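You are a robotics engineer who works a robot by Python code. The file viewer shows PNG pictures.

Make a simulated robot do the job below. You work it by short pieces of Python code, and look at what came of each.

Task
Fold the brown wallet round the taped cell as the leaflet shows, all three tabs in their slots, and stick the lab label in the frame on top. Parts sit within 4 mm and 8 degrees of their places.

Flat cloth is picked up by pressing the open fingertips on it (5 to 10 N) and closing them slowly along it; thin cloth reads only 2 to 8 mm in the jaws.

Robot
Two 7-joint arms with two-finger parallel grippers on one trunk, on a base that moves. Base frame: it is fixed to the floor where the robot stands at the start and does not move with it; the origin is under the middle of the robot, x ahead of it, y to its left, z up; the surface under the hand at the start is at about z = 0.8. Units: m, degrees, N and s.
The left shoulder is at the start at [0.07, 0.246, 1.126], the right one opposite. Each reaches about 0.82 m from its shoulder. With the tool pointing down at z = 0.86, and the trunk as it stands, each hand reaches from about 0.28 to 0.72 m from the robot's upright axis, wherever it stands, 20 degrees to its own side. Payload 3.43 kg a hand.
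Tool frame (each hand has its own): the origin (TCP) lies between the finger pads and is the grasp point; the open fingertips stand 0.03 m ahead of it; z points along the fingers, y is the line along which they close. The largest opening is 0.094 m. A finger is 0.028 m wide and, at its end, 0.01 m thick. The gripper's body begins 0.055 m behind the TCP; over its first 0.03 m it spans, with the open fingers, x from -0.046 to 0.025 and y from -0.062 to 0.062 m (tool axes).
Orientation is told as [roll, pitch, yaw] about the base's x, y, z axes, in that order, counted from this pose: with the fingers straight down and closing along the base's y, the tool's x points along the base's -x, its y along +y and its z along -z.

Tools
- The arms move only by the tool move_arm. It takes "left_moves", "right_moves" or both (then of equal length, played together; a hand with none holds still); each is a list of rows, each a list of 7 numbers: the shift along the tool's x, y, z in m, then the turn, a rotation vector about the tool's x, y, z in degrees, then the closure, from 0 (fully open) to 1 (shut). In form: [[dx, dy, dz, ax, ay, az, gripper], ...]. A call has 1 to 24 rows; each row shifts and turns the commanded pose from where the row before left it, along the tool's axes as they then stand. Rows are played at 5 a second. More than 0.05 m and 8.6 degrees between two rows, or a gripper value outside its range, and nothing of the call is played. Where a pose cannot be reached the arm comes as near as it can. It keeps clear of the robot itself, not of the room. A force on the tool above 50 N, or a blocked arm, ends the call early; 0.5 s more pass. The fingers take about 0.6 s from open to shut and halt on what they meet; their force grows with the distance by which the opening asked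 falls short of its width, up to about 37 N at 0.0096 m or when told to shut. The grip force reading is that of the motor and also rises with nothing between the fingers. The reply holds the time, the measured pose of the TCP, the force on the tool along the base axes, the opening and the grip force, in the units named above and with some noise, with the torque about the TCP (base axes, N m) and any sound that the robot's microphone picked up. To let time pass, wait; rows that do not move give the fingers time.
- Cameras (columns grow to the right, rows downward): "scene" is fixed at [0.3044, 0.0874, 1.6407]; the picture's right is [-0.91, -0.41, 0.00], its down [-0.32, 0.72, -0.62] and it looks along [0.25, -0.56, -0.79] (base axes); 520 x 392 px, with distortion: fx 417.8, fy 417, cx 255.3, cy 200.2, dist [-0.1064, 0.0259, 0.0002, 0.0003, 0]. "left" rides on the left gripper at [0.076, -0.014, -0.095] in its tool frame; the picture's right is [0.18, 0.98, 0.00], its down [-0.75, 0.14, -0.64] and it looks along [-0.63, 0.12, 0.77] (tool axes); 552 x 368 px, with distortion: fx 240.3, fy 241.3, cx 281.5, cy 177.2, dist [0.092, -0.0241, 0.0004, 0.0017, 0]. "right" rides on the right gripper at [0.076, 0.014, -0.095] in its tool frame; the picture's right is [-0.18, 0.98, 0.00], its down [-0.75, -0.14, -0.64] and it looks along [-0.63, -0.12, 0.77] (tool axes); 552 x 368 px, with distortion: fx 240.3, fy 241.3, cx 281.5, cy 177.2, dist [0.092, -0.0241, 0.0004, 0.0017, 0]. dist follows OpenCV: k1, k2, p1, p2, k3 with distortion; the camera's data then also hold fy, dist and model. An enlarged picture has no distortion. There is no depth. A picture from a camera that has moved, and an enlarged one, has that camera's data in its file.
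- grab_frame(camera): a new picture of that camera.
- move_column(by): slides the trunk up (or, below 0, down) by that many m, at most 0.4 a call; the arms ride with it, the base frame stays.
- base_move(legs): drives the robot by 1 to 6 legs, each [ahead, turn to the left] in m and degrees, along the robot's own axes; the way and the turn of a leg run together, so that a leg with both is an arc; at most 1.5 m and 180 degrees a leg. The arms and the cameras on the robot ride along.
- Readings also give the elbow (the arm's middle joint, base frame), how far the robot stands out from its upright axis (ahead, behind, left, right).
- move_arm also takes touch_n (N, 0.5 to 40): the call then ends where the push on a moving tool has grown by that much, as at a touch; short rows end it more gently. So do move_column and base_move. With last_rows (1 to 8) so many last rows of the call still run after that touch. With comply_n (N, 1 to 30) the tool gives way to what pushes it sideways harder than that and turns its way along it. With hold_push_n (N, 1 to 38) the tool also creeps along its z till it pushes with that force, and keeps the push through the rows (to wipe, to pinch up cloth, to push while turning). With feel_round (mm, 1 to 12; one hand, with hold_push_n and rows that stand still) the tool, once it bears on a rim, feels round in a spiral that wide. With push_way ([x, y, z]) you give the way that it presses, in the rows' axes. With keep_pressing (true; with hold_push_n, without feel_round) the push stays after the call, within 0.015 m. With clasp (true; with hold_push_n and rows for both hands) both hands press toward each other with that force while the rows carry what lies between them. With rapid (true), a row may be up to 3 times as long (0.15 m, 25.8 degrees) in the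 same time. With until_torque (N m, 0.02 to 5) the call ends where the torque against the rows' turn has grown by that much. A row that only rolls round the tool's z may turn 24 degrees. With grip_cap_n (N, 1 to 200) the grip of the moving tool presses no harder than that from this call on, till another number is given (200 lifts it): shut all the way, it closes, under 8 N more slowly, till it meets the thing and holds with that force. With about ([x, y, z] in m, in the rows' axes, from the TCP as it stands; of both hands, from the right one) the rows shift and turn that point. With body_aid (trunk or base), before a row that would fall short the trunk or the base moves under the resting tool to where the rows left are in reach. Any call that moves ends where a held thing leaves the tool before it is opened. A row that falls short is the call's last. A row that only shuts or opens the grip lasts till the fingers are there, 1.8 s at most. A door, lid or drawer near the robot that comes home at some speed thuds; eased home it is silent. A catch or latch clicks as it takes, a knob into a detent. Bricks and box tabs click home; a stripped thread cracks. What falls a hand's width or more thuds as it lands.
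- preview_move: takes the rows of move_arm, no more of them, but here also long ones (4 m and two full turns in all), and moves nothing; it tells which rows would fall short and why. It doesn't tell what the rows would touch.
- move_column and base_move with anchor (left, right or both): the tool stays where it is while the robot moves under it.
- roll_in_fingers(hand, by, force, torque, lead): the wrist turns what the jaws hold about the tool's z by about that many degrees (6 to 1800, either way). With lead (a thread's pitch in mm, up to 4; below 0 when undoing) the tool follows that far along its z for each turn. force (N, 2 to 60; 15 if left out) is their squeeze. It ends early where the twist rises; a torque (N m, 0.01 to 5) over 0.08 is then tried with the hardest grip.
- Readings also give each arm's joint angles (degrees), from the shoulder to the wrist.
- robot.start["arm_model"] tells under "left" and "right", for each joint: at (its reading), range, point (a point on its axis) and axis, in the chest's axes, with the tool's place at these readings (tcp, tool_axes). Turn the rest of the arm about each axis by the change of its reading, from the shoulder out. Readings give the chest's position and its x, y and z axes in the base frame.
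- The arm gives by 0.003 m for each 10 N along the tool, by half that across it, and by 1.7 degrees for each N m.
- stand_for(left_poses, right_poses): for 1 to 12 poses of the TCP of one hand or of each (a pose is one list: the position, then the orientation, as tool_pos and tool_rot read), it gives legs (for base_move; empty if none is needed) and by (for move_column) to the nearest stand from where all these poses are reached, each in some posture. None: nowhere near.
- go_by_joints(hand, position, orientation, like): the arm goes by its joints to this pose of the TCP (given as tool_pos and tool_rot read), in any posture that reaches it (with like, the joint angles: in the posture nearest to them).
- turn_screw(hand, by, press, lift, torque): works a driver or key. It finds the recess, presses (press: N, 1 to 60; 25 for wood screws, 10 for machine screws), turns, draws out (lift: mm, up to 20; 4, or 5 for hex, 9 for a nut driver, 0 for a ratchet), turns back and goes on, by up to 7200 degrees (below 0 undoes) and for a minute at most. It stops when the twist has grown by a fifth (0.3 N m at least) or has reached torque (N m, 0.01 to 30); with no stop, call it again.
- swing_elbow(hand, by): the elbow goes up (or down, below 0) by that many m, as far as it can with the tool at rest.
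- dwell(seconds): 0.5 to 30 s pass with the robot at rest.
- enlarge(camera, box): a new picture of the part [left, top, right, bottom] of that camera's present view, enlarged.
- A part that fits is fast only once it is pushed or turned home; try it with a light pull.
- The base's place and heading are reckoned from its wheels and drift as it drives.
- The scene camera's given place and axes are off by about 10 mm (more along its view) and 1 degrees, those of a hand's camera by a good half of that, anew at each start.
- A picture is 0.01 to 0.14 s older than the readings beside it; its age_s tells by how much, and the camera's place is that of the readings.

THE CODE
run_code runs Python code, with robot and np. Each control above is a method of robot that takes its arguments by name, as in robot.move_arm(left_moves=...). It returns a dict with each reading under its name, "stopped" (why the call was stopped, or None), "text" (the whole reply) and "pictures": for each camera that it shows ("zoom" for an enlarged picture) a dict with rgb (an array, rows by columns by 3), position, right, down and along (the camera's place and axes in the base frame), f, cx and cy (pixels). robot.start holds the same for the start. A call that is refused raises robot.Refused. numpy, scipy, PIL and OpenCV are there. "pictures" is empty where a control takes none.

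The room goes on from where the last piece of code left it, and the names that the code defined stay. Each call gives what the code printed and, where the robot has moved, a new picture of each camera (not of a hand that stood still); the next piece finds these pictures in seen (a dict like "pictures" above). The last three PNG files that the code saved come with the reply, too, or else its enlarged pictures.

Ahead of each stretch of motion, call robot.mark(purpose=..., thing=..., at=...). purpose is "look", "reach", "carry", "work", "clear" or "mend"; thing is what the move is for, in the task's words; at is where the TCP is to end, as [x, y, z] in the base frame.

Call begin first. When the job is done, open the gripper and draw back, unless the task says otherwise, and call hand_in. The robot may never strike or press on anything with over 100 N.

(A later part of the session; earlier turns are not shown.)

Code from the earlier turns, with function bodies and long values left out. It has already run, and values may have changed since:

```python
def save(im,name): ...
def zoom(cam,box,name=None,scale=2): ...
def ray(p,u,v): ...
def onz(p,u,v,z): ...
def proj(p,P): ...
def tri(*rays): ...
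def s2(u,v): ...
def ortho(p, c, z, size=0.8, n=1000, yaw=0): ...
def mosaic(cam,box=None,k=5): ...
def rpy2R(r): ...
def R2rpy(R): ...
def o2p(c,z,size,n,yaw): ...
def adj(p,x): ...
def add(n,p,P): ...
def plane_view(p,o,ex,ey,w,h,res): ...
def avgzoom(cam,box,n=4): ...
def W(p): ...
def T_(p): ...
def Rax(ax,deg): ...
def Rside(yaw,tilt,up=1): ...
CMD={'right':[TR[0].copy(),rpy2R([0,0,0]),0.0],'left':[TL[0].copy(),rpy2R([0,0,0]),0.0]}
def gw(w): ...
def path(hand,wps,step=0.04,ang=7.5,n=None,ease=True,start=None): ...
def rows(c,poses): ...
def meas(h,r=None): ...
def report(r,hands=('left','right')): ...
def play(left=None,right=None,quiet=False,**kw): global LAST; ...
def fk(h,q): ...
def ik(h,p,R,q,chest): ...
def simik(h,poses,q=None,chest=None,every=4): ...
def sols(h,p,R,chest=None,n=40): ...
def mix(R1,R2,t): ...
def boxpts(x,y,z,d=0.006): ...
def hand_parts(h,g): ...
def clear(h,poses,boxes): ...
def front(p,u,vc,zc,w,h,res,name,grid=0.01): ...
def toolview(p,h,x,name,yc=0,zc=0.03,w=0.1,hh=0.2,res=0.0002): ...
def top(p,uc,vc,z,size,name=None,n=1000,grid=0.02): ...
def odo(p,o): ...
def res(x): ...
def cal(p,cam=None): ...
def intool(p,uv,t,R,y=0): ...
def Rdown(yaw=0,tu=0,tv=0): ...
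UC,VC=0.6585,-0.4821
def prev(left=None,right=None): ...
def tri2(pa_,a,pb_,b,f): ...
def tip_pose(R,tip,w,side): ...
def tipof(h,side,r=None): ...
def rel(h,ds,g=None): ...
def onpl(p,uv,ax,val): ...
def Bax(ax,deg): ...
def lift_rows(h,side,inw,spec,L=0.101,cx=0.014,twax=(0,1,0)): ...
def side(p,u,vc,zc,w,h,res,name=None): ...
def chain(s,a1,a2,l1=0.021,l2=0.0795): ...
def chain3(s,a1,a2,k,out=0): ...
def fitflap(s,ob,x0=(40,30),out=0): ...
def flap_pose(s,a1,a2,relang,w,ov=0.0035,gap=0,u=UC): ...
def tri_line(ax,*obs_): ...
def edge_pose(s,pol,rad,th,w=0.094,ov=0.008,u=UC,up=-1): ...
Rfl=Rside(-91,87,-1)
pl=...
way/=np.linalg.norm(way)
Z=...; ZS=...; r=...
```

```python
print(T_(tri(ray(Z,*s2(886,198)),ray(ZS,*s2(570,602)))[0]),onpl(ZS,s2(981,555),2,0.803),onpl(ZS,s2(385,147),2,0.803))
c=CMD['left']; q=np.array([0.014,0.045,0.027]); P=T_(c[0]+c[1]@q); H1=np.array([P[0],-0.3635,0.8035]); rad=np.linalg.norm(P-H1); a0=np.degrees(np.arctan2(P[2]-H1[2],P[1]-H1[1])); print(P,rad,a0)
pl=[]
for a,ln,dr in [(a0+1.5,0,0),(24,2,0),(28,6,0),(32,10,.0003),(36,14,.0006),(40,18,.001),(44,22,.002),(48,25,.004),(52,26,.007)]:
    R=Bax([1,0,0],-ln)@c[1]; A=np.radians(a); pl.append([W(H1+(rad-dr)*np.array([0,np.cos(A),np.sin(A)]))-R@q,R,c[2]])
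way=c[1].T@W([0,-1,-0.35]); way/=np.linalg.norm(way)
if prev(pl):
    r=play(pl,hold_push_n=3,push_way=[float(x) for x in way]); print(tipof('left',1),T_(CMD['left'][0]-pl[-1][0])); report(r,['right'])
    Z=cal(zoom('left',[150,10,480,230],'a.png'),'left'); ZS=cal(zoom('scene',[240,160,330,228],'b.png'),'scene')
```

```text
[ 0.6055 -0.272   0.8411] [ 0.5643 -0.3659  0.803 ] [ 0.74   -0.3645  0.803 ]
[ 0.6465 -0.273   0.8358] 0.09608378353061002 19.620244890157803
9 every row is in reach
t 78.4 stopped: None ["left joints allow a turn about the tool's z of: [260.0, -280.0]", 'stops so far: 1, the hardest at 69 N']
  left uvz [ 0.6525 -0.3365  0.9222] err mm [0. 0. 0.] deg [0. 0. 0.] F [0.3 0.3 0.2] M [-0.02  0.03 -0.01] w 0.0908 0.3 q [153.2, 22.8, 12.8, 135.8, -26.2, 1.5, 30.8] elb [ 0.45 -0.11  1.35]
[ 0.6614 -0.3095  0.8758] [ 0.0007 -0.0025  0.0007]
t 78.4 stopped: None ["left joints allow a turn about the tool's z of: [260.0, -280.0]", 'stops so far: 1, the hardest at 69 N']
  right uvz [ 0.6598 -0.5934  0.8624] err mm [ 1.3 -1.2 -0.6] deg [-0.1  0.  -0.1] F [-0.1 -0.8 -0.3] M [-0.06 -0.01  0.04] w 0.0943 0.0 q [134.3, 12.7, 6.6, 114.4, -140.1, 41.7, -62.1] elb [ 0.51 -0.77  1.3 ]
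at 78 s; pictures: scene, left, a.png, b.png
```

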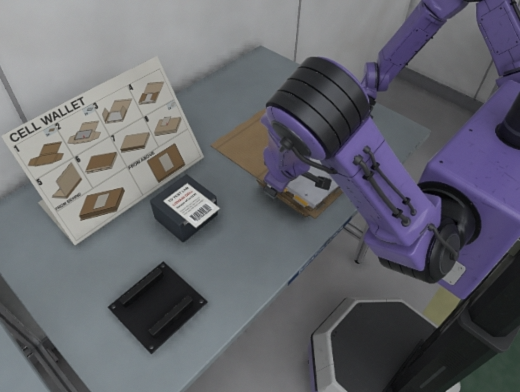

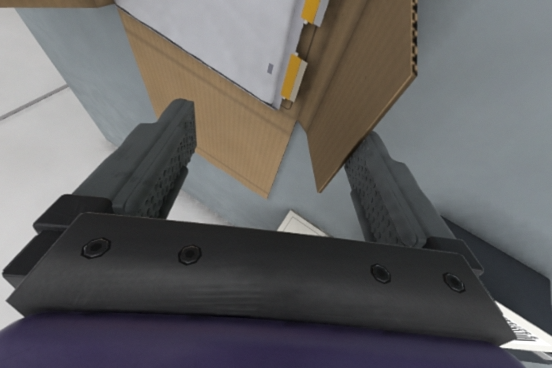

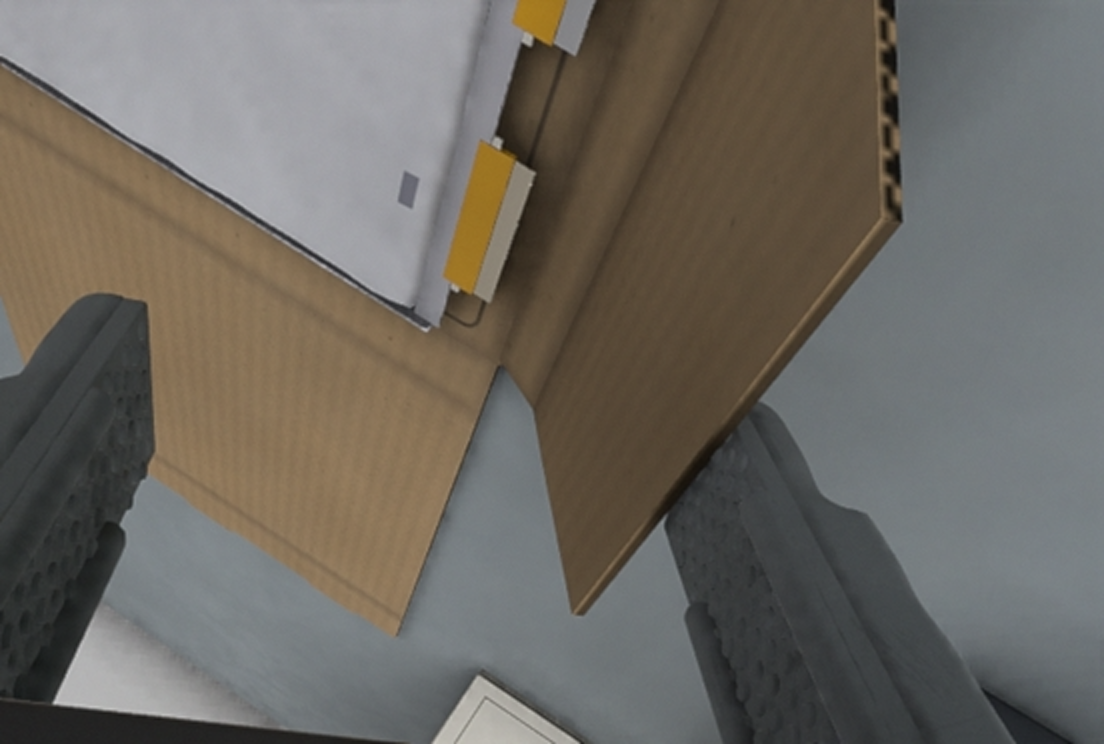

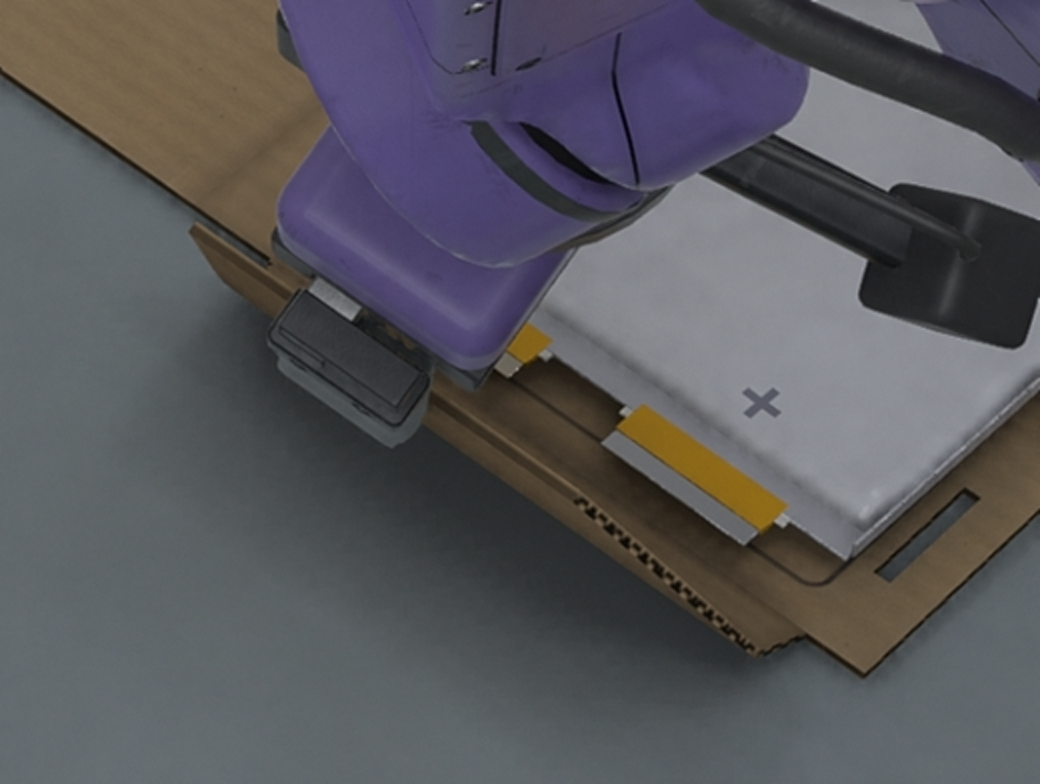

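```python
print(onpl(ZS,s2(865,670),2,0.803),onpl(Z,s2(499,366),2,0.803),onpl(Z,s2(398,635),2,0.803))
VC=-0.4857; UC=0.660
def fork(s,a1,a2,th,l=0.018,w=0.02,tw=0,dz=0):
    h,h2,t=chain(s,a1,a2); b=np.radians(a1+a2); d=np.array([s*np.cos(b),np.sin(b)]); n=np.array([s*np.sin(b),-np.cos(b)])
    e=t-l*d+0.003*n
    return tip_pose(Bax([0,1,0],tw)@Rside(-90*s,th,-1),[UC,e[0],e[1]+dz],w,1)
pl=path('left',[fork(1,60,20,61,0.016,0.06,-12),fork(1,85,20,62,tw=-6)],n=8)
pr=path('right',[fork(-1,76,8,55,0.055,0.07,-2),fork(-1,90,15,62,tw=-6)],n=8)
robot.mark(purpose='work',thing='both side flaps of the wallet',at=list(pl[-1][0]))
if prev(pl,pr): r=play(pl,pr); print(tipof('left',1),tipof('right',1))
ZL=cal(zoom('left',[150,10,480,230],'a.png'),'left'); ZR=cal(zoom('right',[150,10,480,230],'b.png'),'right')
```

```text
[ 0.5643 -0.3658  0.803 ] [ 0.7393 -0.3663  0.803 ] [ 0.9429 -0.3671  0.803 ]
8 every row is in reach
t 80.4 stopped: None ["left joints allow a turn about the tool's z of: [250.0, -210.0]", "right joints allow a turn about the tool's z of: [70.0, -140.0]", 'stops so far: 1, the hardest at 69 N']
  left uvz [ 0.6567 -0.3714  0.9143] err mm [-0.  -0.1 -0.8] deg [-0.4 -0.1 -0.1] F [-0.4  0.3  1.3] M [ 0.02  0.01 -0.03] w 0.0206 0.1 q [142.0, 28.1, 24.2, 124.2, -20.8, -21.9, 31.5] elb [ 0.49 -0.1   1.31]
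  right uvz [ 0.657  -0.5985  0.9153] err mm [ 0.2 -0.2  0.1] deg [-0.1 -0.1 -0.1] F [ 0.4 -0.3 -0.6] M [ 0.01 -0.02  0.01] w 0.0201 0.0 q [150.4, 1.2, 5.4, 122.4, -138.0, 36.5, -53.7] elb [ 0.46 -0.72  1.36]
[ 0.66   -0.3767  0.8832] [ 0.6603 -0.5933  0.8843]
at 80 s; pictures: scene, right, left, a.png, b.png
```

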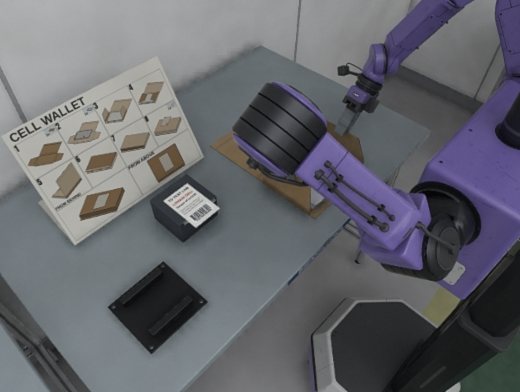

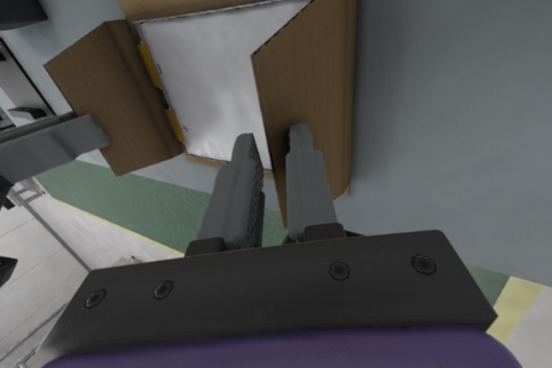

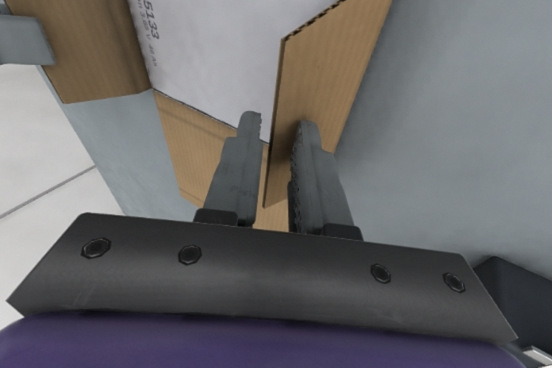

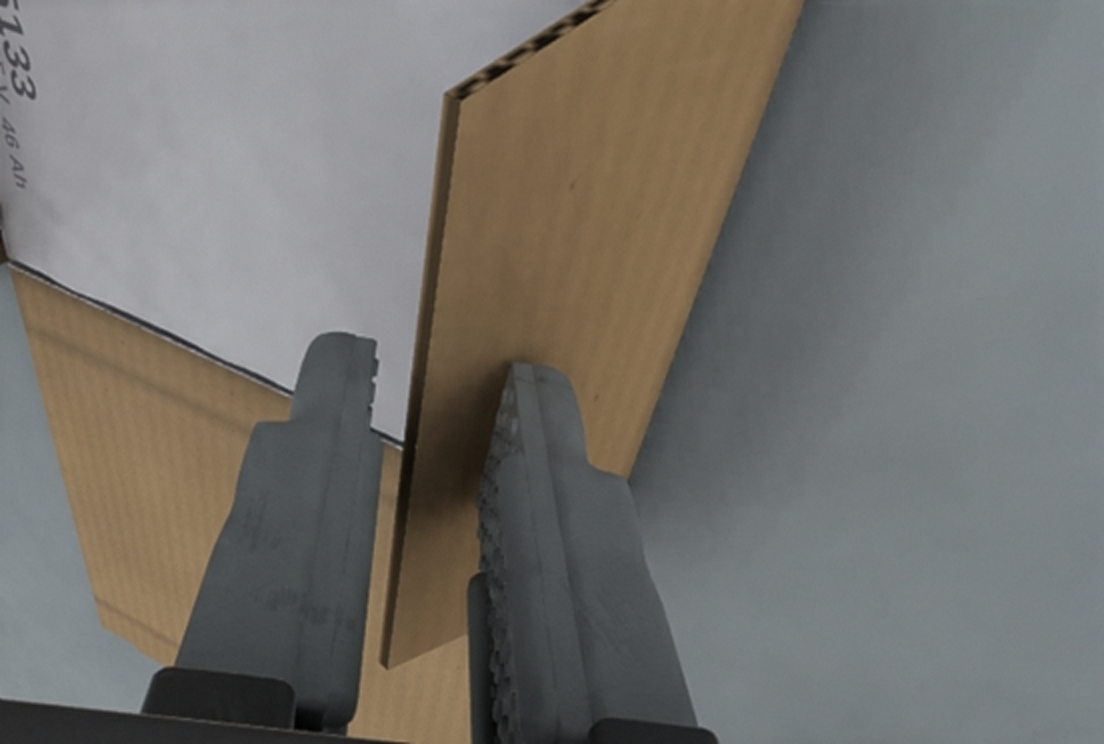

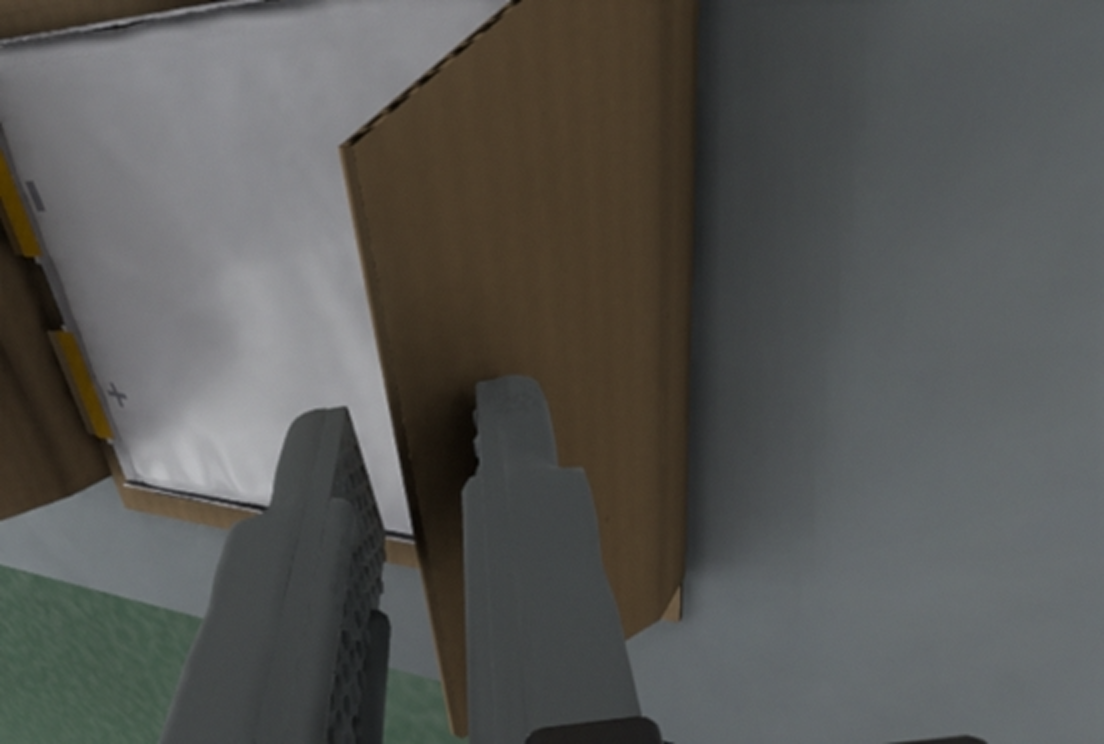

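```python
sp=[(92,20,63,.018,-5),(100,20,65,.018,-4),(108,20,67,.0185,-3),(115,20,69,.019,-2),(120,20,70,.0195,-1),(121,20,70,.020,0)]
pl=[fork(1,a,b,th,l,0.02,tw) for a,b,th,l,tw in sp]; pr=[fork(-1,a,b,th,l,0.02,tw) for a,b,th,l,tw in sp]
if prev(pl,pr): r=play(pl,pr); print(tipof('left',1),tipof('right',1))
ZL=cal(zoom('left',[170,10,410,170],'a.png'),'left'); ZR=cal(zoom('right',[170,10,410,170],'b.png'),'right')
```

```text
6 every row is in reach
t 82.2 stopped: None ["left joints allow a turn about the tool's z of: [260.0, -180.0]", "right joints allow a turn about the tool's z of: [0.0, -150.0]", 'stops so far: 1, the hardest at 69 N']
  left uvz [ 0.6585 -0.4189  0.891 ] err mm [-1.5  0.8 -1.4] deg [-0.1  0.2  0.1] F [-0.2 -0.3 -0.1] M [ 0.01 -0.02 -0.02] w 0.0206 0.9 q [136.6, 12.0, 29.4, 114.5, -13.2, -28.9, 41.3] elb [ 0.51 -0.17  1.32]
  right uvz [ 0.6603 -0.554   0.8923] err mm [ 0.3 -2.3 -0.1] deg [-0.  -0.2 -0. ] F [-0.3  0.1  0. ] M [-0.01 -0.    0.01] w 0.0201 0.0 q [147.6, -15.7, 8.9, 115.3, -139.0, 41.7, -40.3] elb [ 0.46 -0.63  1.34]
[ 0.6584 -0.4196  0.8593] [ 0.6604 -0.5532  0.8607]
at 82 s; pictures: scene, right, left, a.png, b.png
```

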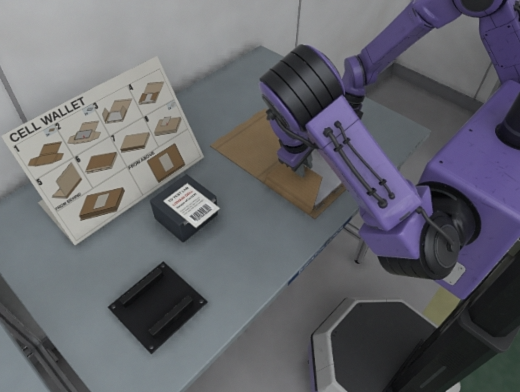

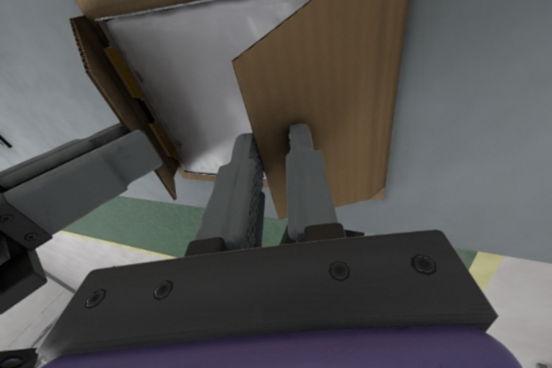

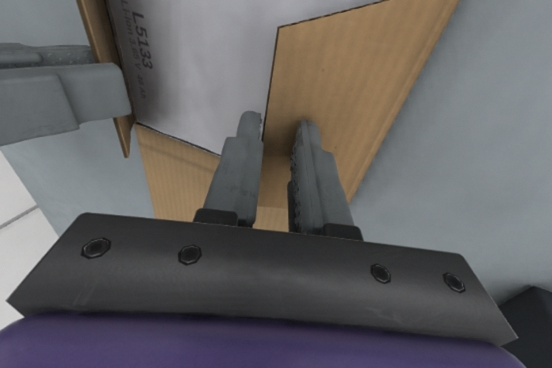

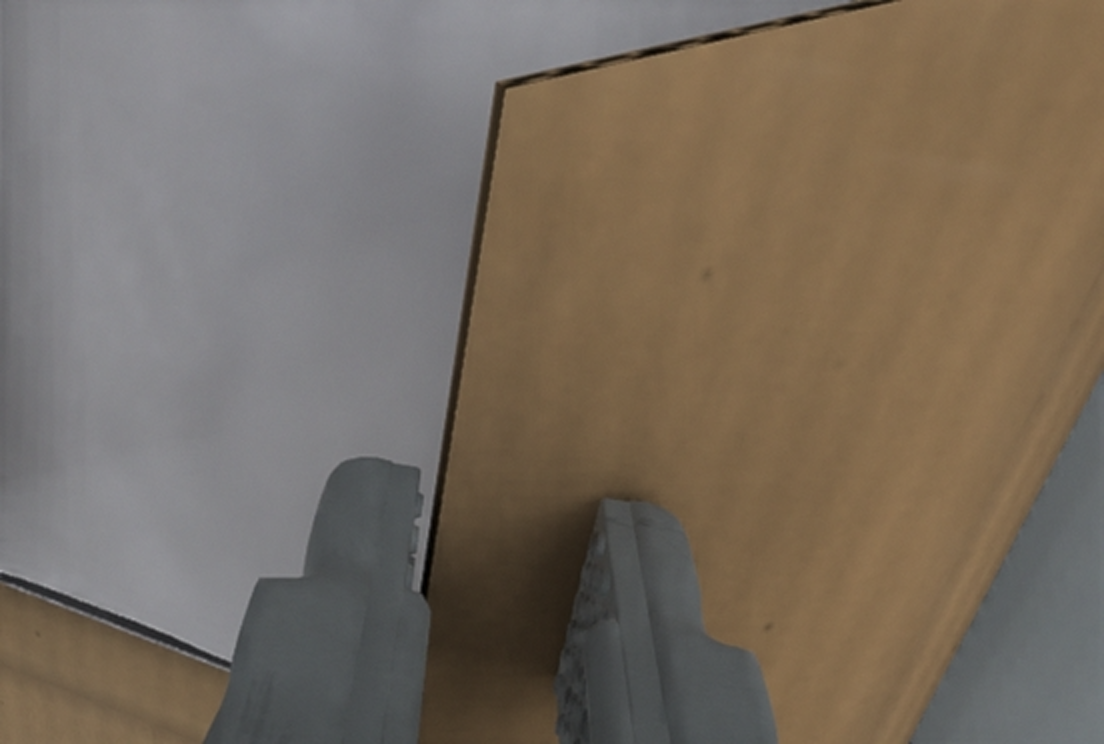

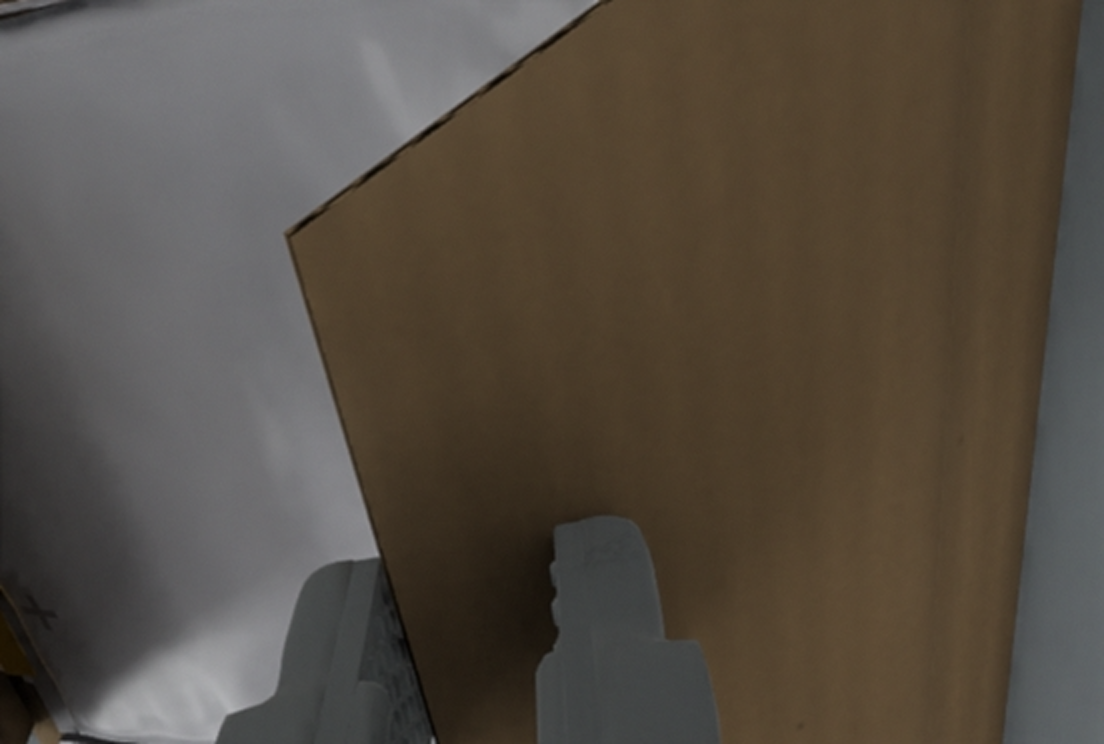

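```python
sp=[(a,141+3*(121-a)/93-a,70+3*(121-a)/93,l) for a,l in [(116,.0215),(108,.022),(98,.022),(87,.0215),(75,.021),(63,.021),(51,.021),(40,.021),(32,.021),(28,.021)]]
pl=[fork(1,*x) for x in sp]; pr=[fork(-1,*x) for x in sp]
if prev(pl,pr): r=play(pl,pr,touch_n=14); print(tipof('left',1),tipof('right',1))
ZL=cal(zoom('left',[30,0,480,300],'a.png'),'left'); ZR=cal(zoom('right',[20,0,440,280],'b.png'),'right'); ZS=cal(zoom('scene',[270,150,370,225],'c.png'),'scene')
```

```text
10 every row is in reach
t 84.7 stopped: None ["left joints allow a turn about the tool's z of: [260.0, -180.0]", "right joints allow a turn about the tool's z of: [0.0, -150.0]", 'stops so far: 1, the hardest at 69 N']
  left uvz [ 0.6584 -0.3926  0.8827] err mm [-1.6  0.6  1.4] deg [-0.4  0.2 -0. ] F [ 0.1 -0.5  1.3] M [-0.05 -0.03 -0.02] w 0.0202 1.3 q [137.5, 12.3, 26.2, 115.8, -14.5, -29.0, 40.3] elb [ 0.52 -0.17  1.32]
  right uvz [ 0.6588 -0.5807  0.8813] err mm [-1.2 -2.5  0. ] deg [ 0.2 -0.  -0.1] F [1.5 0.3 1.2] M [-0.02 -0.04  0.01] w 0.0209 2.3 q [146.1, -15.2, 6.3, 115.7, -141.0, 40.3, -40.5] elb [ 0.47 -0.63  1.34]
[ 0.6583 -0.3919  0.8511] [ 0.6588 -0.5818  0.8496]
at 85 s; pictures: scene, right, left, a.png, b.png, c.png
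```

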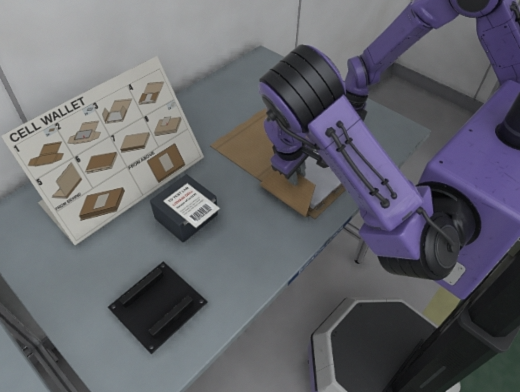

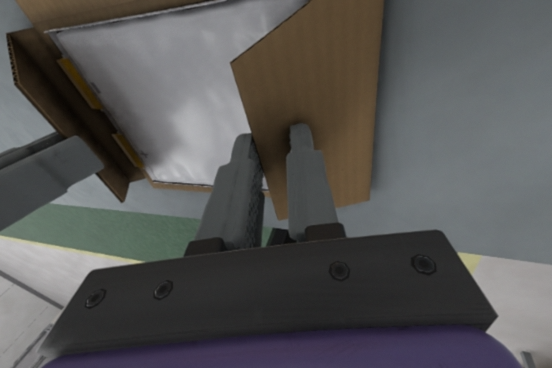

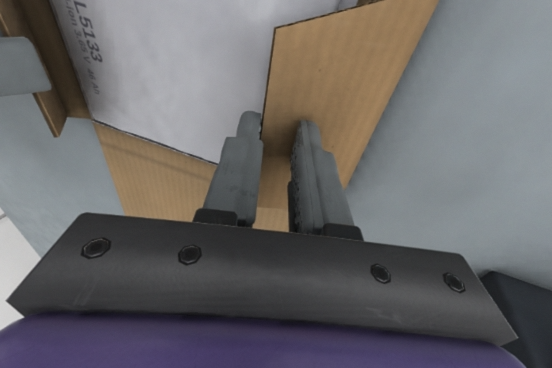

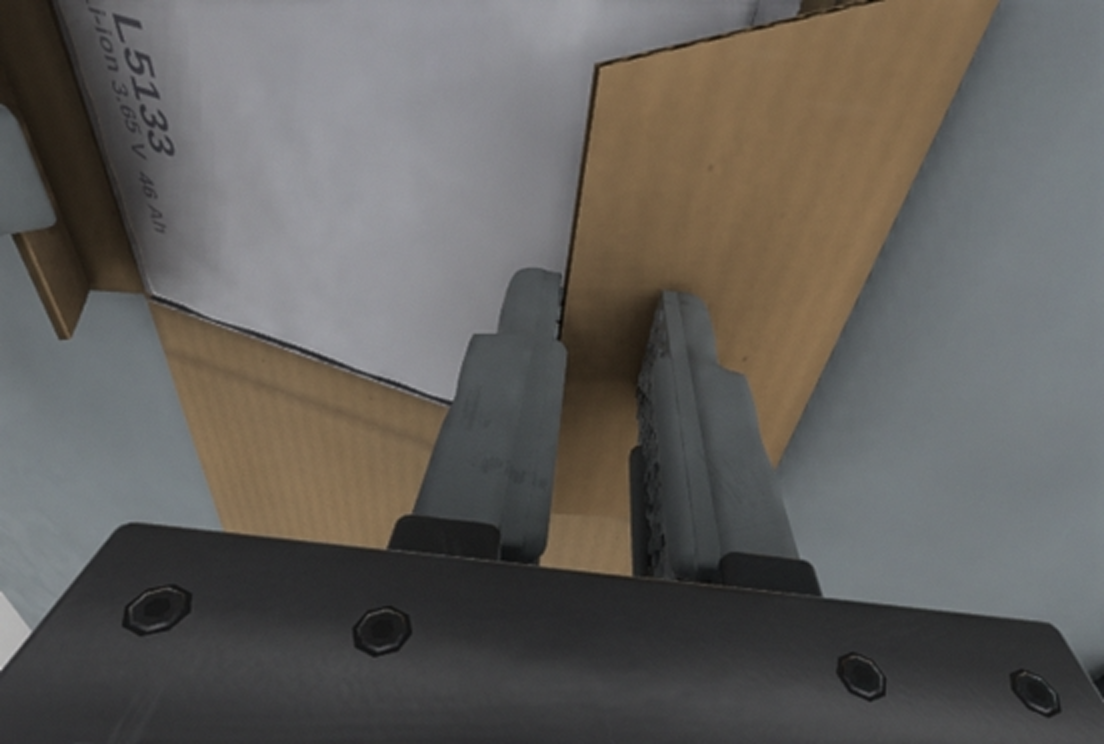

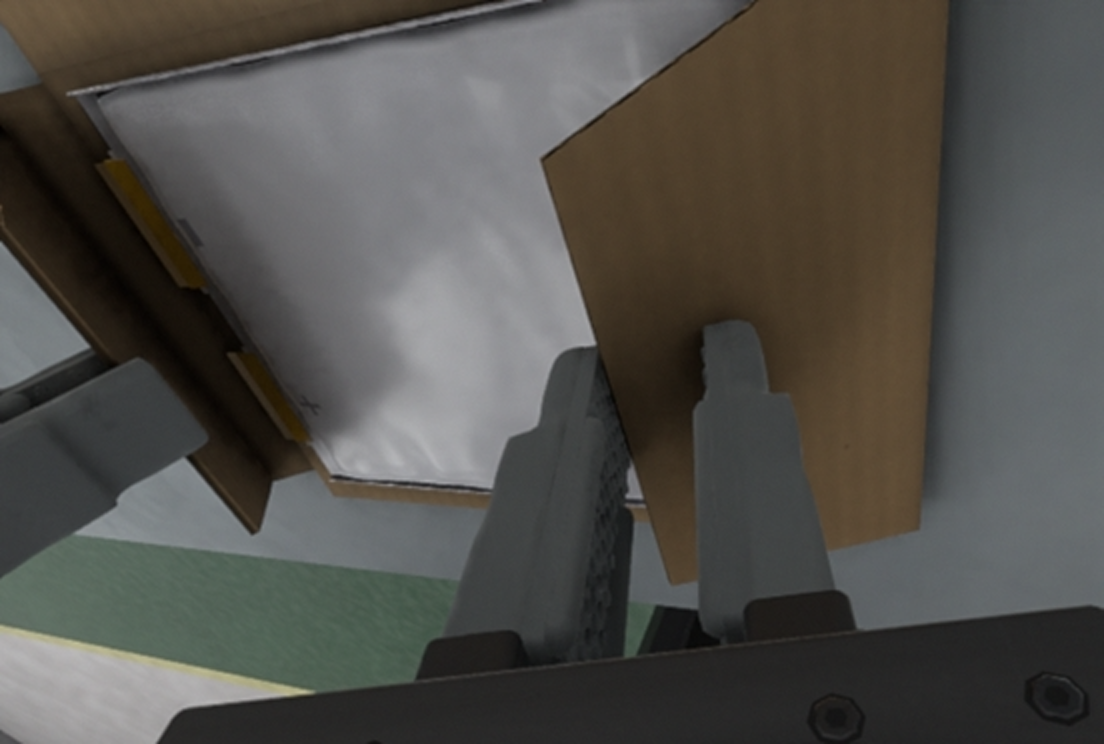

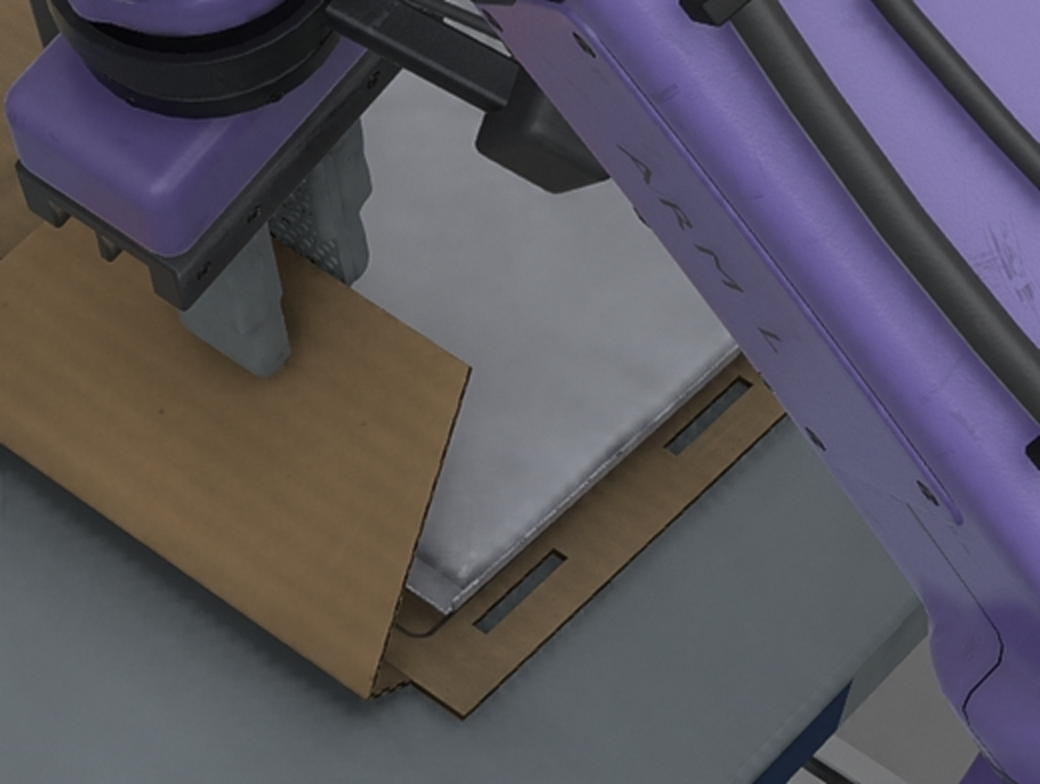

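```python
sp=[(34,115,73,0),(44,112,73,0),(55,108,72,0.0005),(66,103,71,0.001),(77,98,70,0.002),(86,95,69,0.0025),(89,94,68,0.003)]
pl=[fork(1,a,b,th,0.02,dz=dz) for a,b,th,dz in sp]; pr=[fork(-1,a,b,th,0.02,dz=dz) for a,b,th,dz in sp]
for p,du in zip(pl,(0,0,0,0.006,0.018,0.03,0.036)): p[0]=p[0]+W([du,0,0])
robot.mark(purpose='work',thing='both side flaps of the wallet',at=list(pl[-1][0]))
if prev(pl,pr): r=play(pl,pr); print(tipof('left',1),tipof('right',1))
ZL=cal(zoom('left',[30,0,480,300],'a.png'),'left'); ZR=cal(zoom('right',[20,0,440,280],'b.png'),'right'); ZS=cal(zoom('scene',[270,150,370,225],'c.png'),'scene')
```

```text
7 every row is in reach
t 86.6 stopped: None ["left joints allow a turn about the tool's z of: [250.0, -180.0]", "right joints allow a turn about the tool's z of: [20.0, -150.0]", 'stops so far: 1, the hardest at 69 N']
  left uvz [ 0.6951 -0.4207  0.8574] err mm [-0.9  1.9 -1. ] deg [-0.2 -0.1 -0.1] F [0.  0.2 0.3] M [-0.01 -0.03  0.04] w 0.0198 0.0 q [127.0, 12.4, 29.7, 105.3, -13.9, -28.8, 36.6] elb [ 0.54 -0.17  1.28]
  right uvz [ 0.6592 -0.5484  0.8585] err mm [-0.8  0.4  0.1] deg [ 0.2  0.1 -0.1] F [-0.4  0.3  0.6] M [0.01 0.03 0.  ] w 0.0202 0.1 q [140.2, -10.6, 10.5, 113.6, -138.2, 34.8, -41.1] elb [ 0.49 -0.65  1.32]
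[ 0.6952 -0.4229  0.8259] [ 0.6591 -0.5464  0.8269]
at 87 s; pictures: scene, right, left, a.png, b.png, c.png
```

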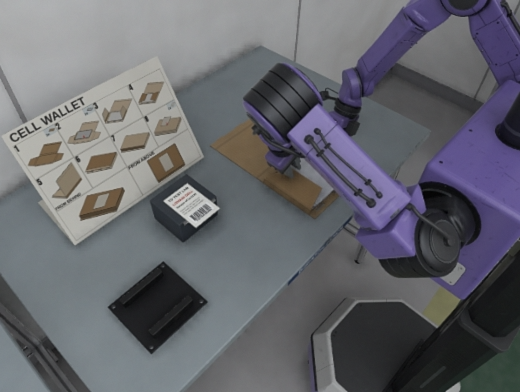

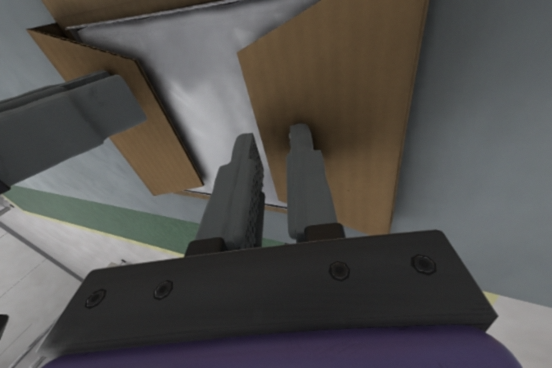

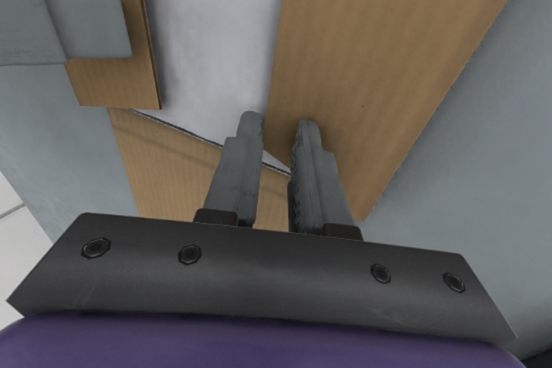

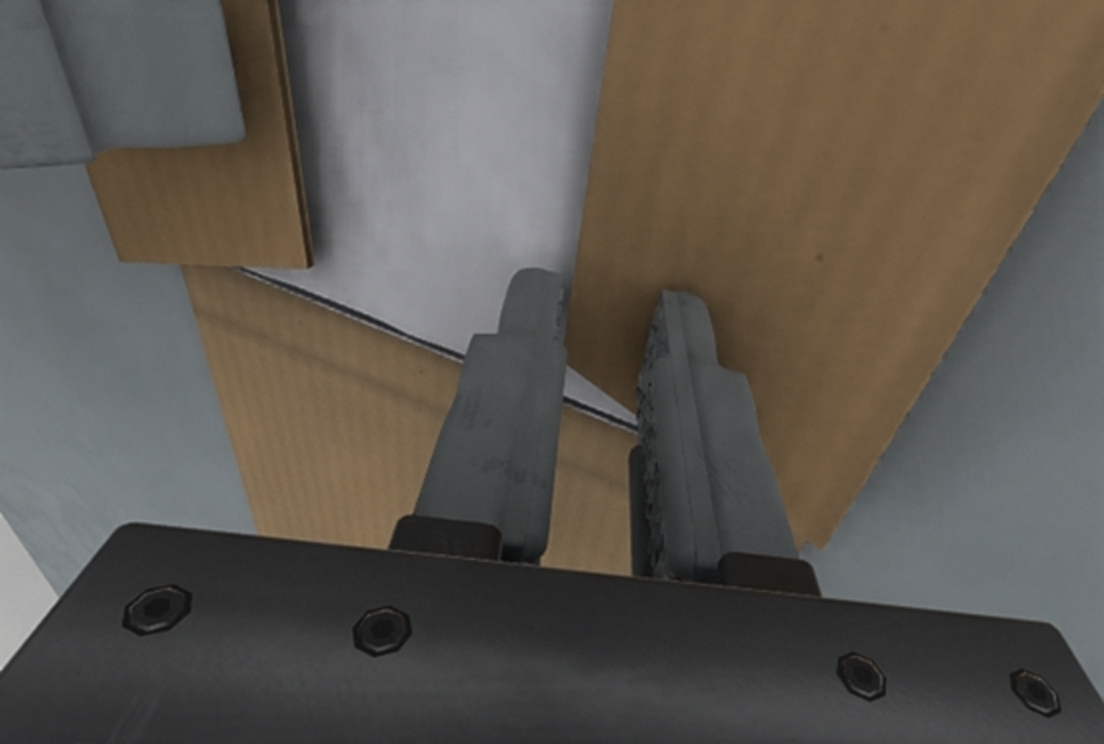

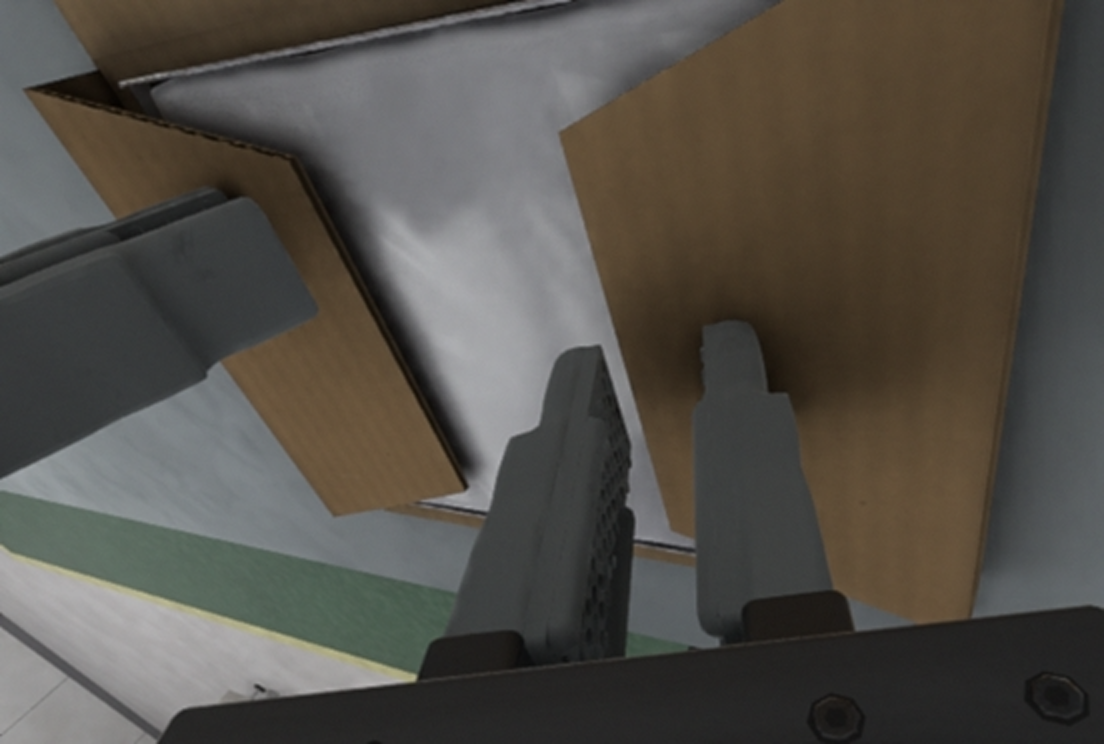

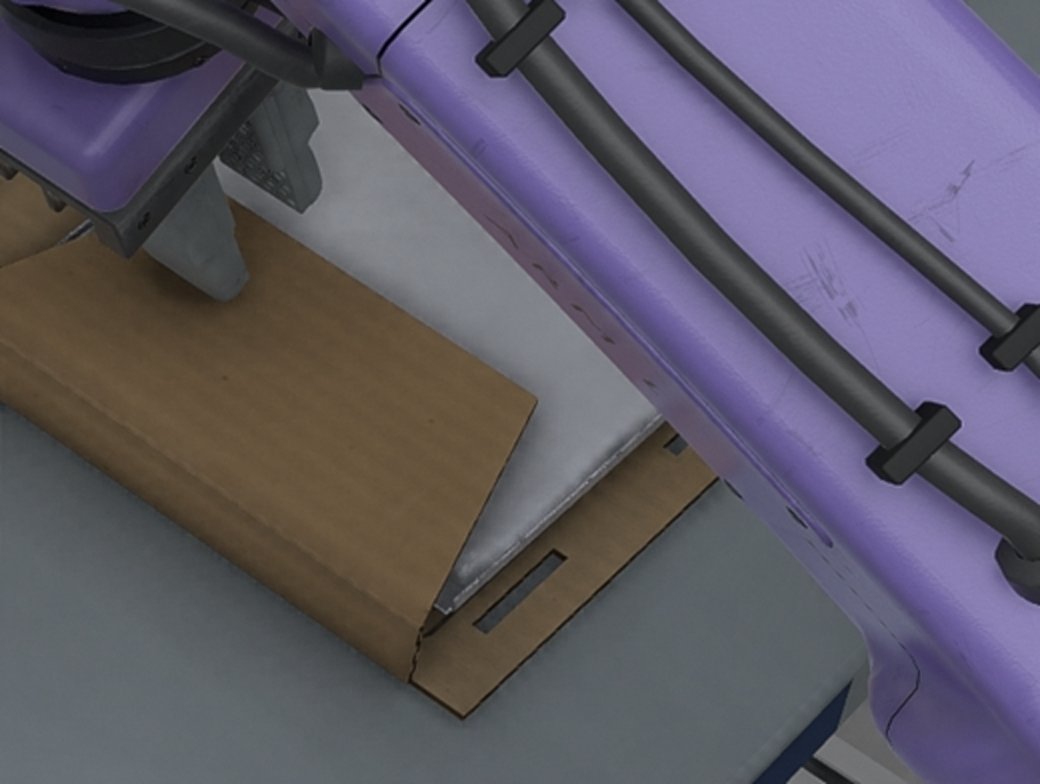

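```python
fitflap(1,[(ZR,'tf',s2(293,156)),(ZR,'tn',s2(460,490)),(ZS,'tn',s2(537,401))],(90,90),0.003)
fitflap(-1,[(ZR,'tf',s2(560,133)),(ZL,'tf',s2(306,266))],(90,90),0.003)
UA=0.7392; VR=VC-0.1203
Rl0=Rside(91,87,-1)
def Rlid(a,tw,yw,ln): return Bax([0,1,0],-a)@Bax([1,0,0],ln)@Bax([0,0,1],yw)@Bax([0,1,0],tw)@Rl0
def lidpt(a1,a2,d,v,out=0):
    a=np.radians(a1); b=np.radians(a1+a2)
    return np.array([UA+0.0265*np.cos(a)+d*np.cos(b)+out*np.sin(b),v,0.803+0.0265*np.sin(a)+d*np.sin(b)-out*np.cos(b)])
def lid_pose(a1,a2,d,tw,yw,ln,w,ov,roll=None):
    R=Rlid(a1+a2 if roll is None else roll,tw,yw,ln); return [W(lidpt(a1,a2,d,VR,0.003))-R@[0,w/2,0.03-ov],R,gw(w)]
pa=path('right',[tip_pose(Rside(90,70,-1),[0.70,-0.56,0.85],0.02,1),tip_pose(Rside(90,76,-1),[0.775,-0.585,0.855],0.025,1),tip_pose(Rl0,[0.865,-0.612,0.825],0.09,1),tip_pose(Rl0,[0.872,-0.613,0.806],0.09,1)],step=0.03)
D=0.107
pb=path('right',[lid_pose(4,3,D,-19,0,7,.09,.004),lid_pose(11,9,D,-20,-4,27,.09,.004),lid_pose(25,15,D,-20,-2,60,.09,.012),lid_pose(50,18,D,0,0,87,.05,.024),lid_pose(72,18,D,20,0,87,.012,.024),lid_pose(0,100,D,20,0,87,.003,.024)],start=pa[-1])
simik('right',pa+pb,every=3); prev(right=pa+pb)
```

```text
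angles [87.8158 97.5738] res [-1.8  2.3  3.7  1.7  1.   2.6] (array([-0.3646,  0.824 ]), array([-0.4437,  0.8165]))
angles [96.1936 85.5298] res [ 0.1  0.7  0.2 -0.4] (array([-0.6037,  0.8239]), array([-0.5243,  0.8215]))
2 [ 139.  -17.    3.  102. -145.   48.  -38.] 0.0 elb [ 0.49 -0.63  1.32] wr [ 0.71 -0.63  1.06]
5 [ 126.  -23.   -8.   78. -156.   62.  -31.] 0.0 elb [ 0.52 -0.6   1.26] wr [ 0.8  -0.62  1.07]
8 [ 103.  -23.  -25.   44. -164.   76.  -22.] 0.022 elb [ 0.56 -0.61  1.16] wr [ 0.87 -0.6   1.04]
11 [ 111.  -23.  -13.   58. -162.   54.  -19.] 0.01 elb [ 0.55 -0.61  1.2 ] wr [ 0.84 -0.59  1.03]
14 [ 123.  -15.    4.   84. -129.   15.  -41.] 0.0 elb [ 0.54 -0.64  1.25] wr [ 0.77 -0.61  1.01]
17 [ 107.   37.   48.   97. -126.  -14.  -79.] 0.0 elb [ 0.52 -0.87  1.18] wr [ 0.73 -0.67  1.  ]
20 [  92.   51.   61.   99. -125.    8. -110.] 0.0 elb [ 0.48 -0.92  1.12] wr [ 0.71 -0.73  0.97]
23 [  98.   48.   46.   92. -134.   46. -123.] 0.0 elb [ 0.49 -0.91  1.14] wr [ 0.72 -0.77  0.93]
26 [ 105.   35.   28.   81. -145.   79. -137.] 0.0 elb [ 0.53 -0.87  1.17] wr [ 0.75 -0.8   0.93]
29 [ 111.   27.   17.   79. -153.   93. -153.] 0.0 elb [ 0.54 -0.84  1.19] wr [ 0.77 -0.8   0.95]
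32 [ 123.   26.   12.   91. -152.   76. -160.] 0.0 elb [ 0.52 -0.83  1.25] wr [ 0.74 -0.79  1.  ]
34 [ 118.   31.   18.   90. -154.   69. -167.] 0.0 elb [ 0.52 -0.86  1.22] wr [ 0.74 -0.79  0.97]
35 right hand would fall short: row 5, 6, 7, 8, 9 (row 5: the arm would meet the robot's body; short by 0.015 m and 2.0 degrees; another posture of the arm reaches the last pose; with body_aid the robot looks for a place from which the rows are in reach)
at 87 s; pictures: scene
```

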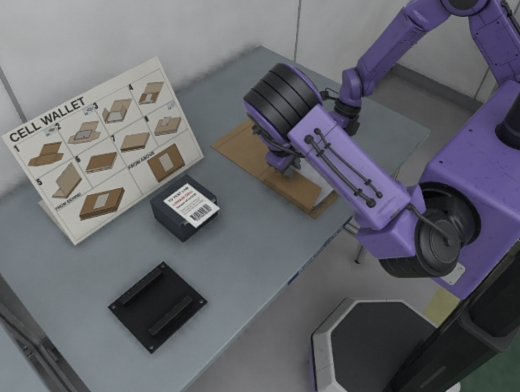

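```python
def appr(u,tw):
    R=Bax([0,1,0],tw)@Rl0
    return path('right',[tip_pose(Rside(90,70,-1),[0.70,-0.56,0.85],0.02,1),tip_pose(mix(Rside(90,70,-1),R,.4),[0.765,-0.585,0.855],0.025,1),tip_pose(R,[u-.005,-0.612,0.825],0.09,1),tip_pose(R,[u,-0.613,0.806],0.09,1),tip_pose(R,[u,-0.604,0.80],0.09,1)],step=0.03)
away=path('left',[tip_pose(Rside(-90,45,-1),[0.66,-0.38,0.83],0.02,1)])
for u,tw in [(0.87,0),(0.85,0),(0.83,0),(0.81,0),(0.87,-10),(0.85,-5),(0.85,-10),(0.87,-20)]:
    print(u,tw); p=appr(u,tw); prev(right=p); prev(away,p); simik('right',p,every=99)
```

```text
0.87 0
10 right hand would fall short: row 6, 7, 8, 10 (row 6: the arm would meet the robot's body; short by 0.004 m and 0.0 degrees; another posture of the arm reaches the last pose; with body_aid the robot looks for a place from which the rows are in reach)
10 right hand would fall short: row 6, 7, 8, 10 (row 6: the arm would meet the robot's body; short by 0.004 m and 0.0 degrees; another posture of the arm reaches the last pose; with body_aid the robot looks for a place from which the rows are in reach)
9 [  99.  -23.  -27.   40. -163.   76.  -21.] 0.029 elb [ 0.56 -0.61  1.14] wr [ 0.87 -0.6   1.02]
0.85 0
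10 right hand would fall short: row 7, 8, 10 (row 7: the arm would meet the robot's body; short by 0.028 m and 3.0 degrees; another posture of the arm reaches the last pose; with body_aid the robot looks for a place from which the rows are in reach)
10 right hand would fall short: row 7, 8, 10 (row 7: the arm would meet the robot's body; short by 0.028 m and 3.0 degrees; another posture of the arm reaches the last pose; with body_aid the robot looks for a place from which the rows are in reach)
9 [ 106.  -23.  -19.   52. -164.   69.  -20.] 0.033 elb [ 0.56 -0.61  1.18] wr [ 0.86 -0.6   1.02]
0.83 0
9 right hand would fall short: row 6, 7 (row 6: the arm would meet the robot's body; short by 0.018 m and 2.0 degrees; another posture of the arm reaches the last pose; with body_aid the robot looks for a place from which the rows are in reach)
9 right hand would fall short: row 6, 7 (row 6: the arm would meet the robot's body; short by 0.018 m and 2.0 degrees; another posture of the arm reaches the last pose; with body_aid the robot looks for a place from which the rows are in reach)
8 [ 112.  -23.  -13.   61. -164.   63.  -19.] 0.034 elb [ 0.55 -0.61  1.2 ] wr [ 0.84 -0.6   1.03]
0.81 0
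9 right hand would fall short: row 6, 7, 9 (row 6: the arm would meet the robot's body; short by 0.008 m and 2.0 degrees; another posture of the arm reaches the last pose; with body_aid the robot looks for a place from which the rows are in reach)
9 right hand would fall short: row 6, 7, 9 (row 6: the arm would meet the robot's body; short by 0.008 m and 2.0 degrees; another posture of the arm reaches the last pose; with body_aid the robot looks for a place from which the rows are in reach)
8 [ 117.  -23.   -9.   68. -164.   58.  -18.] 0.032 elb [ 0.54 -0.6   1.22] wr [ 0.82 -0.6   1.03]
0.87 -10
10 right hand would fall short: row 7, 8 (row 7: the arm would meet the robot's body; short by 0.016 m and 2.0 degrees; another posture of the arm reaches the last pose; with body_aid the robot looks for a place from which the rows are in reach)
10 right hand would fall short: row 7, 8 (row 7: the arm would meet the robot's body; short by 0.016 m and 2.0 degrees; another posture of the arm reaches the last pose; with body_aid the robot looks for a place from which the rows are in reach)
9 [ 111.  -23.  -11.   60. -164.   51.  -14.] 0.021 elb [ 0.55 -0.61  1.2 ] wr [ 0.84 -0.59  1.02]
0.85 -5
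10 right hand would fall short: row 7, 8, 10 (row 7: the arm would meet the robot's body; short by 0.019 m and 2.0 degrees; another posture of the arm reaches the last pose; with body_aid the robot looks for a place from which the rows are in reach)
10 right hand would fall short: row 7, 8, 10 (row 7: the arm would meet the robot's body; short by 0.019 m and 2.0 degrees; another posture of the arm reaches the last pose; with body_aid the robot looks for a place from which the rows are in reach)
9 [ 112.  -23.  -12.   60. -164.   57.  -17.] 0.027 elb [ 0.55 -0.61  1.2 ] wr [ 0.84 -0.59  1.02]
0.85 -10
10 right hand would fall short: row 7, 8, 10 (row 7: the arm would meet the robot's body; short by 0.009 m and 1.0 degrees; another posture of the arm reaches the last pose; with body_aid the robot looks for a place from which the rows are in reach)
10 right hand would fall short: row 7, 8, 10 (row 7: the arm would meet the robot's body; short by 0.009 m and 1.0 degrees; another posture of the arm reaches the last pose; with body_aid the robot looks for a place from which the rows are in reach)
9 [ 116.  -23.   -7.   68. -164.   46.  -13.] 0.019 elb [ 0.54 -0.6   1.22] wr [ 0.81 -0.59  1.02]
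0.87 -20
10 right hand would fall short: row 8 (row 8: the arm would meet the robot's body; short by 0.022 m and 4.0 degrees; another posture of the arm reaches the last pose; with body_aid the robot looks for a place from which the rows are in reach)
10 right hand would fall short: row 8 (row 8: the arm would meet the robot's body; short by 0.022 m and 4.0 degrees; another posture of the arm reaches the last pose; with body_aid the robot looks for a place from which the rows are in reach)
9 [ 118.  -23.   -4.   73. -162.   29.   -9.] 0.014 elb [ 0.54 -0.6   1.23] wr [ 0.8  -0.58  1.01]
at 87 s; pictures: scene
```

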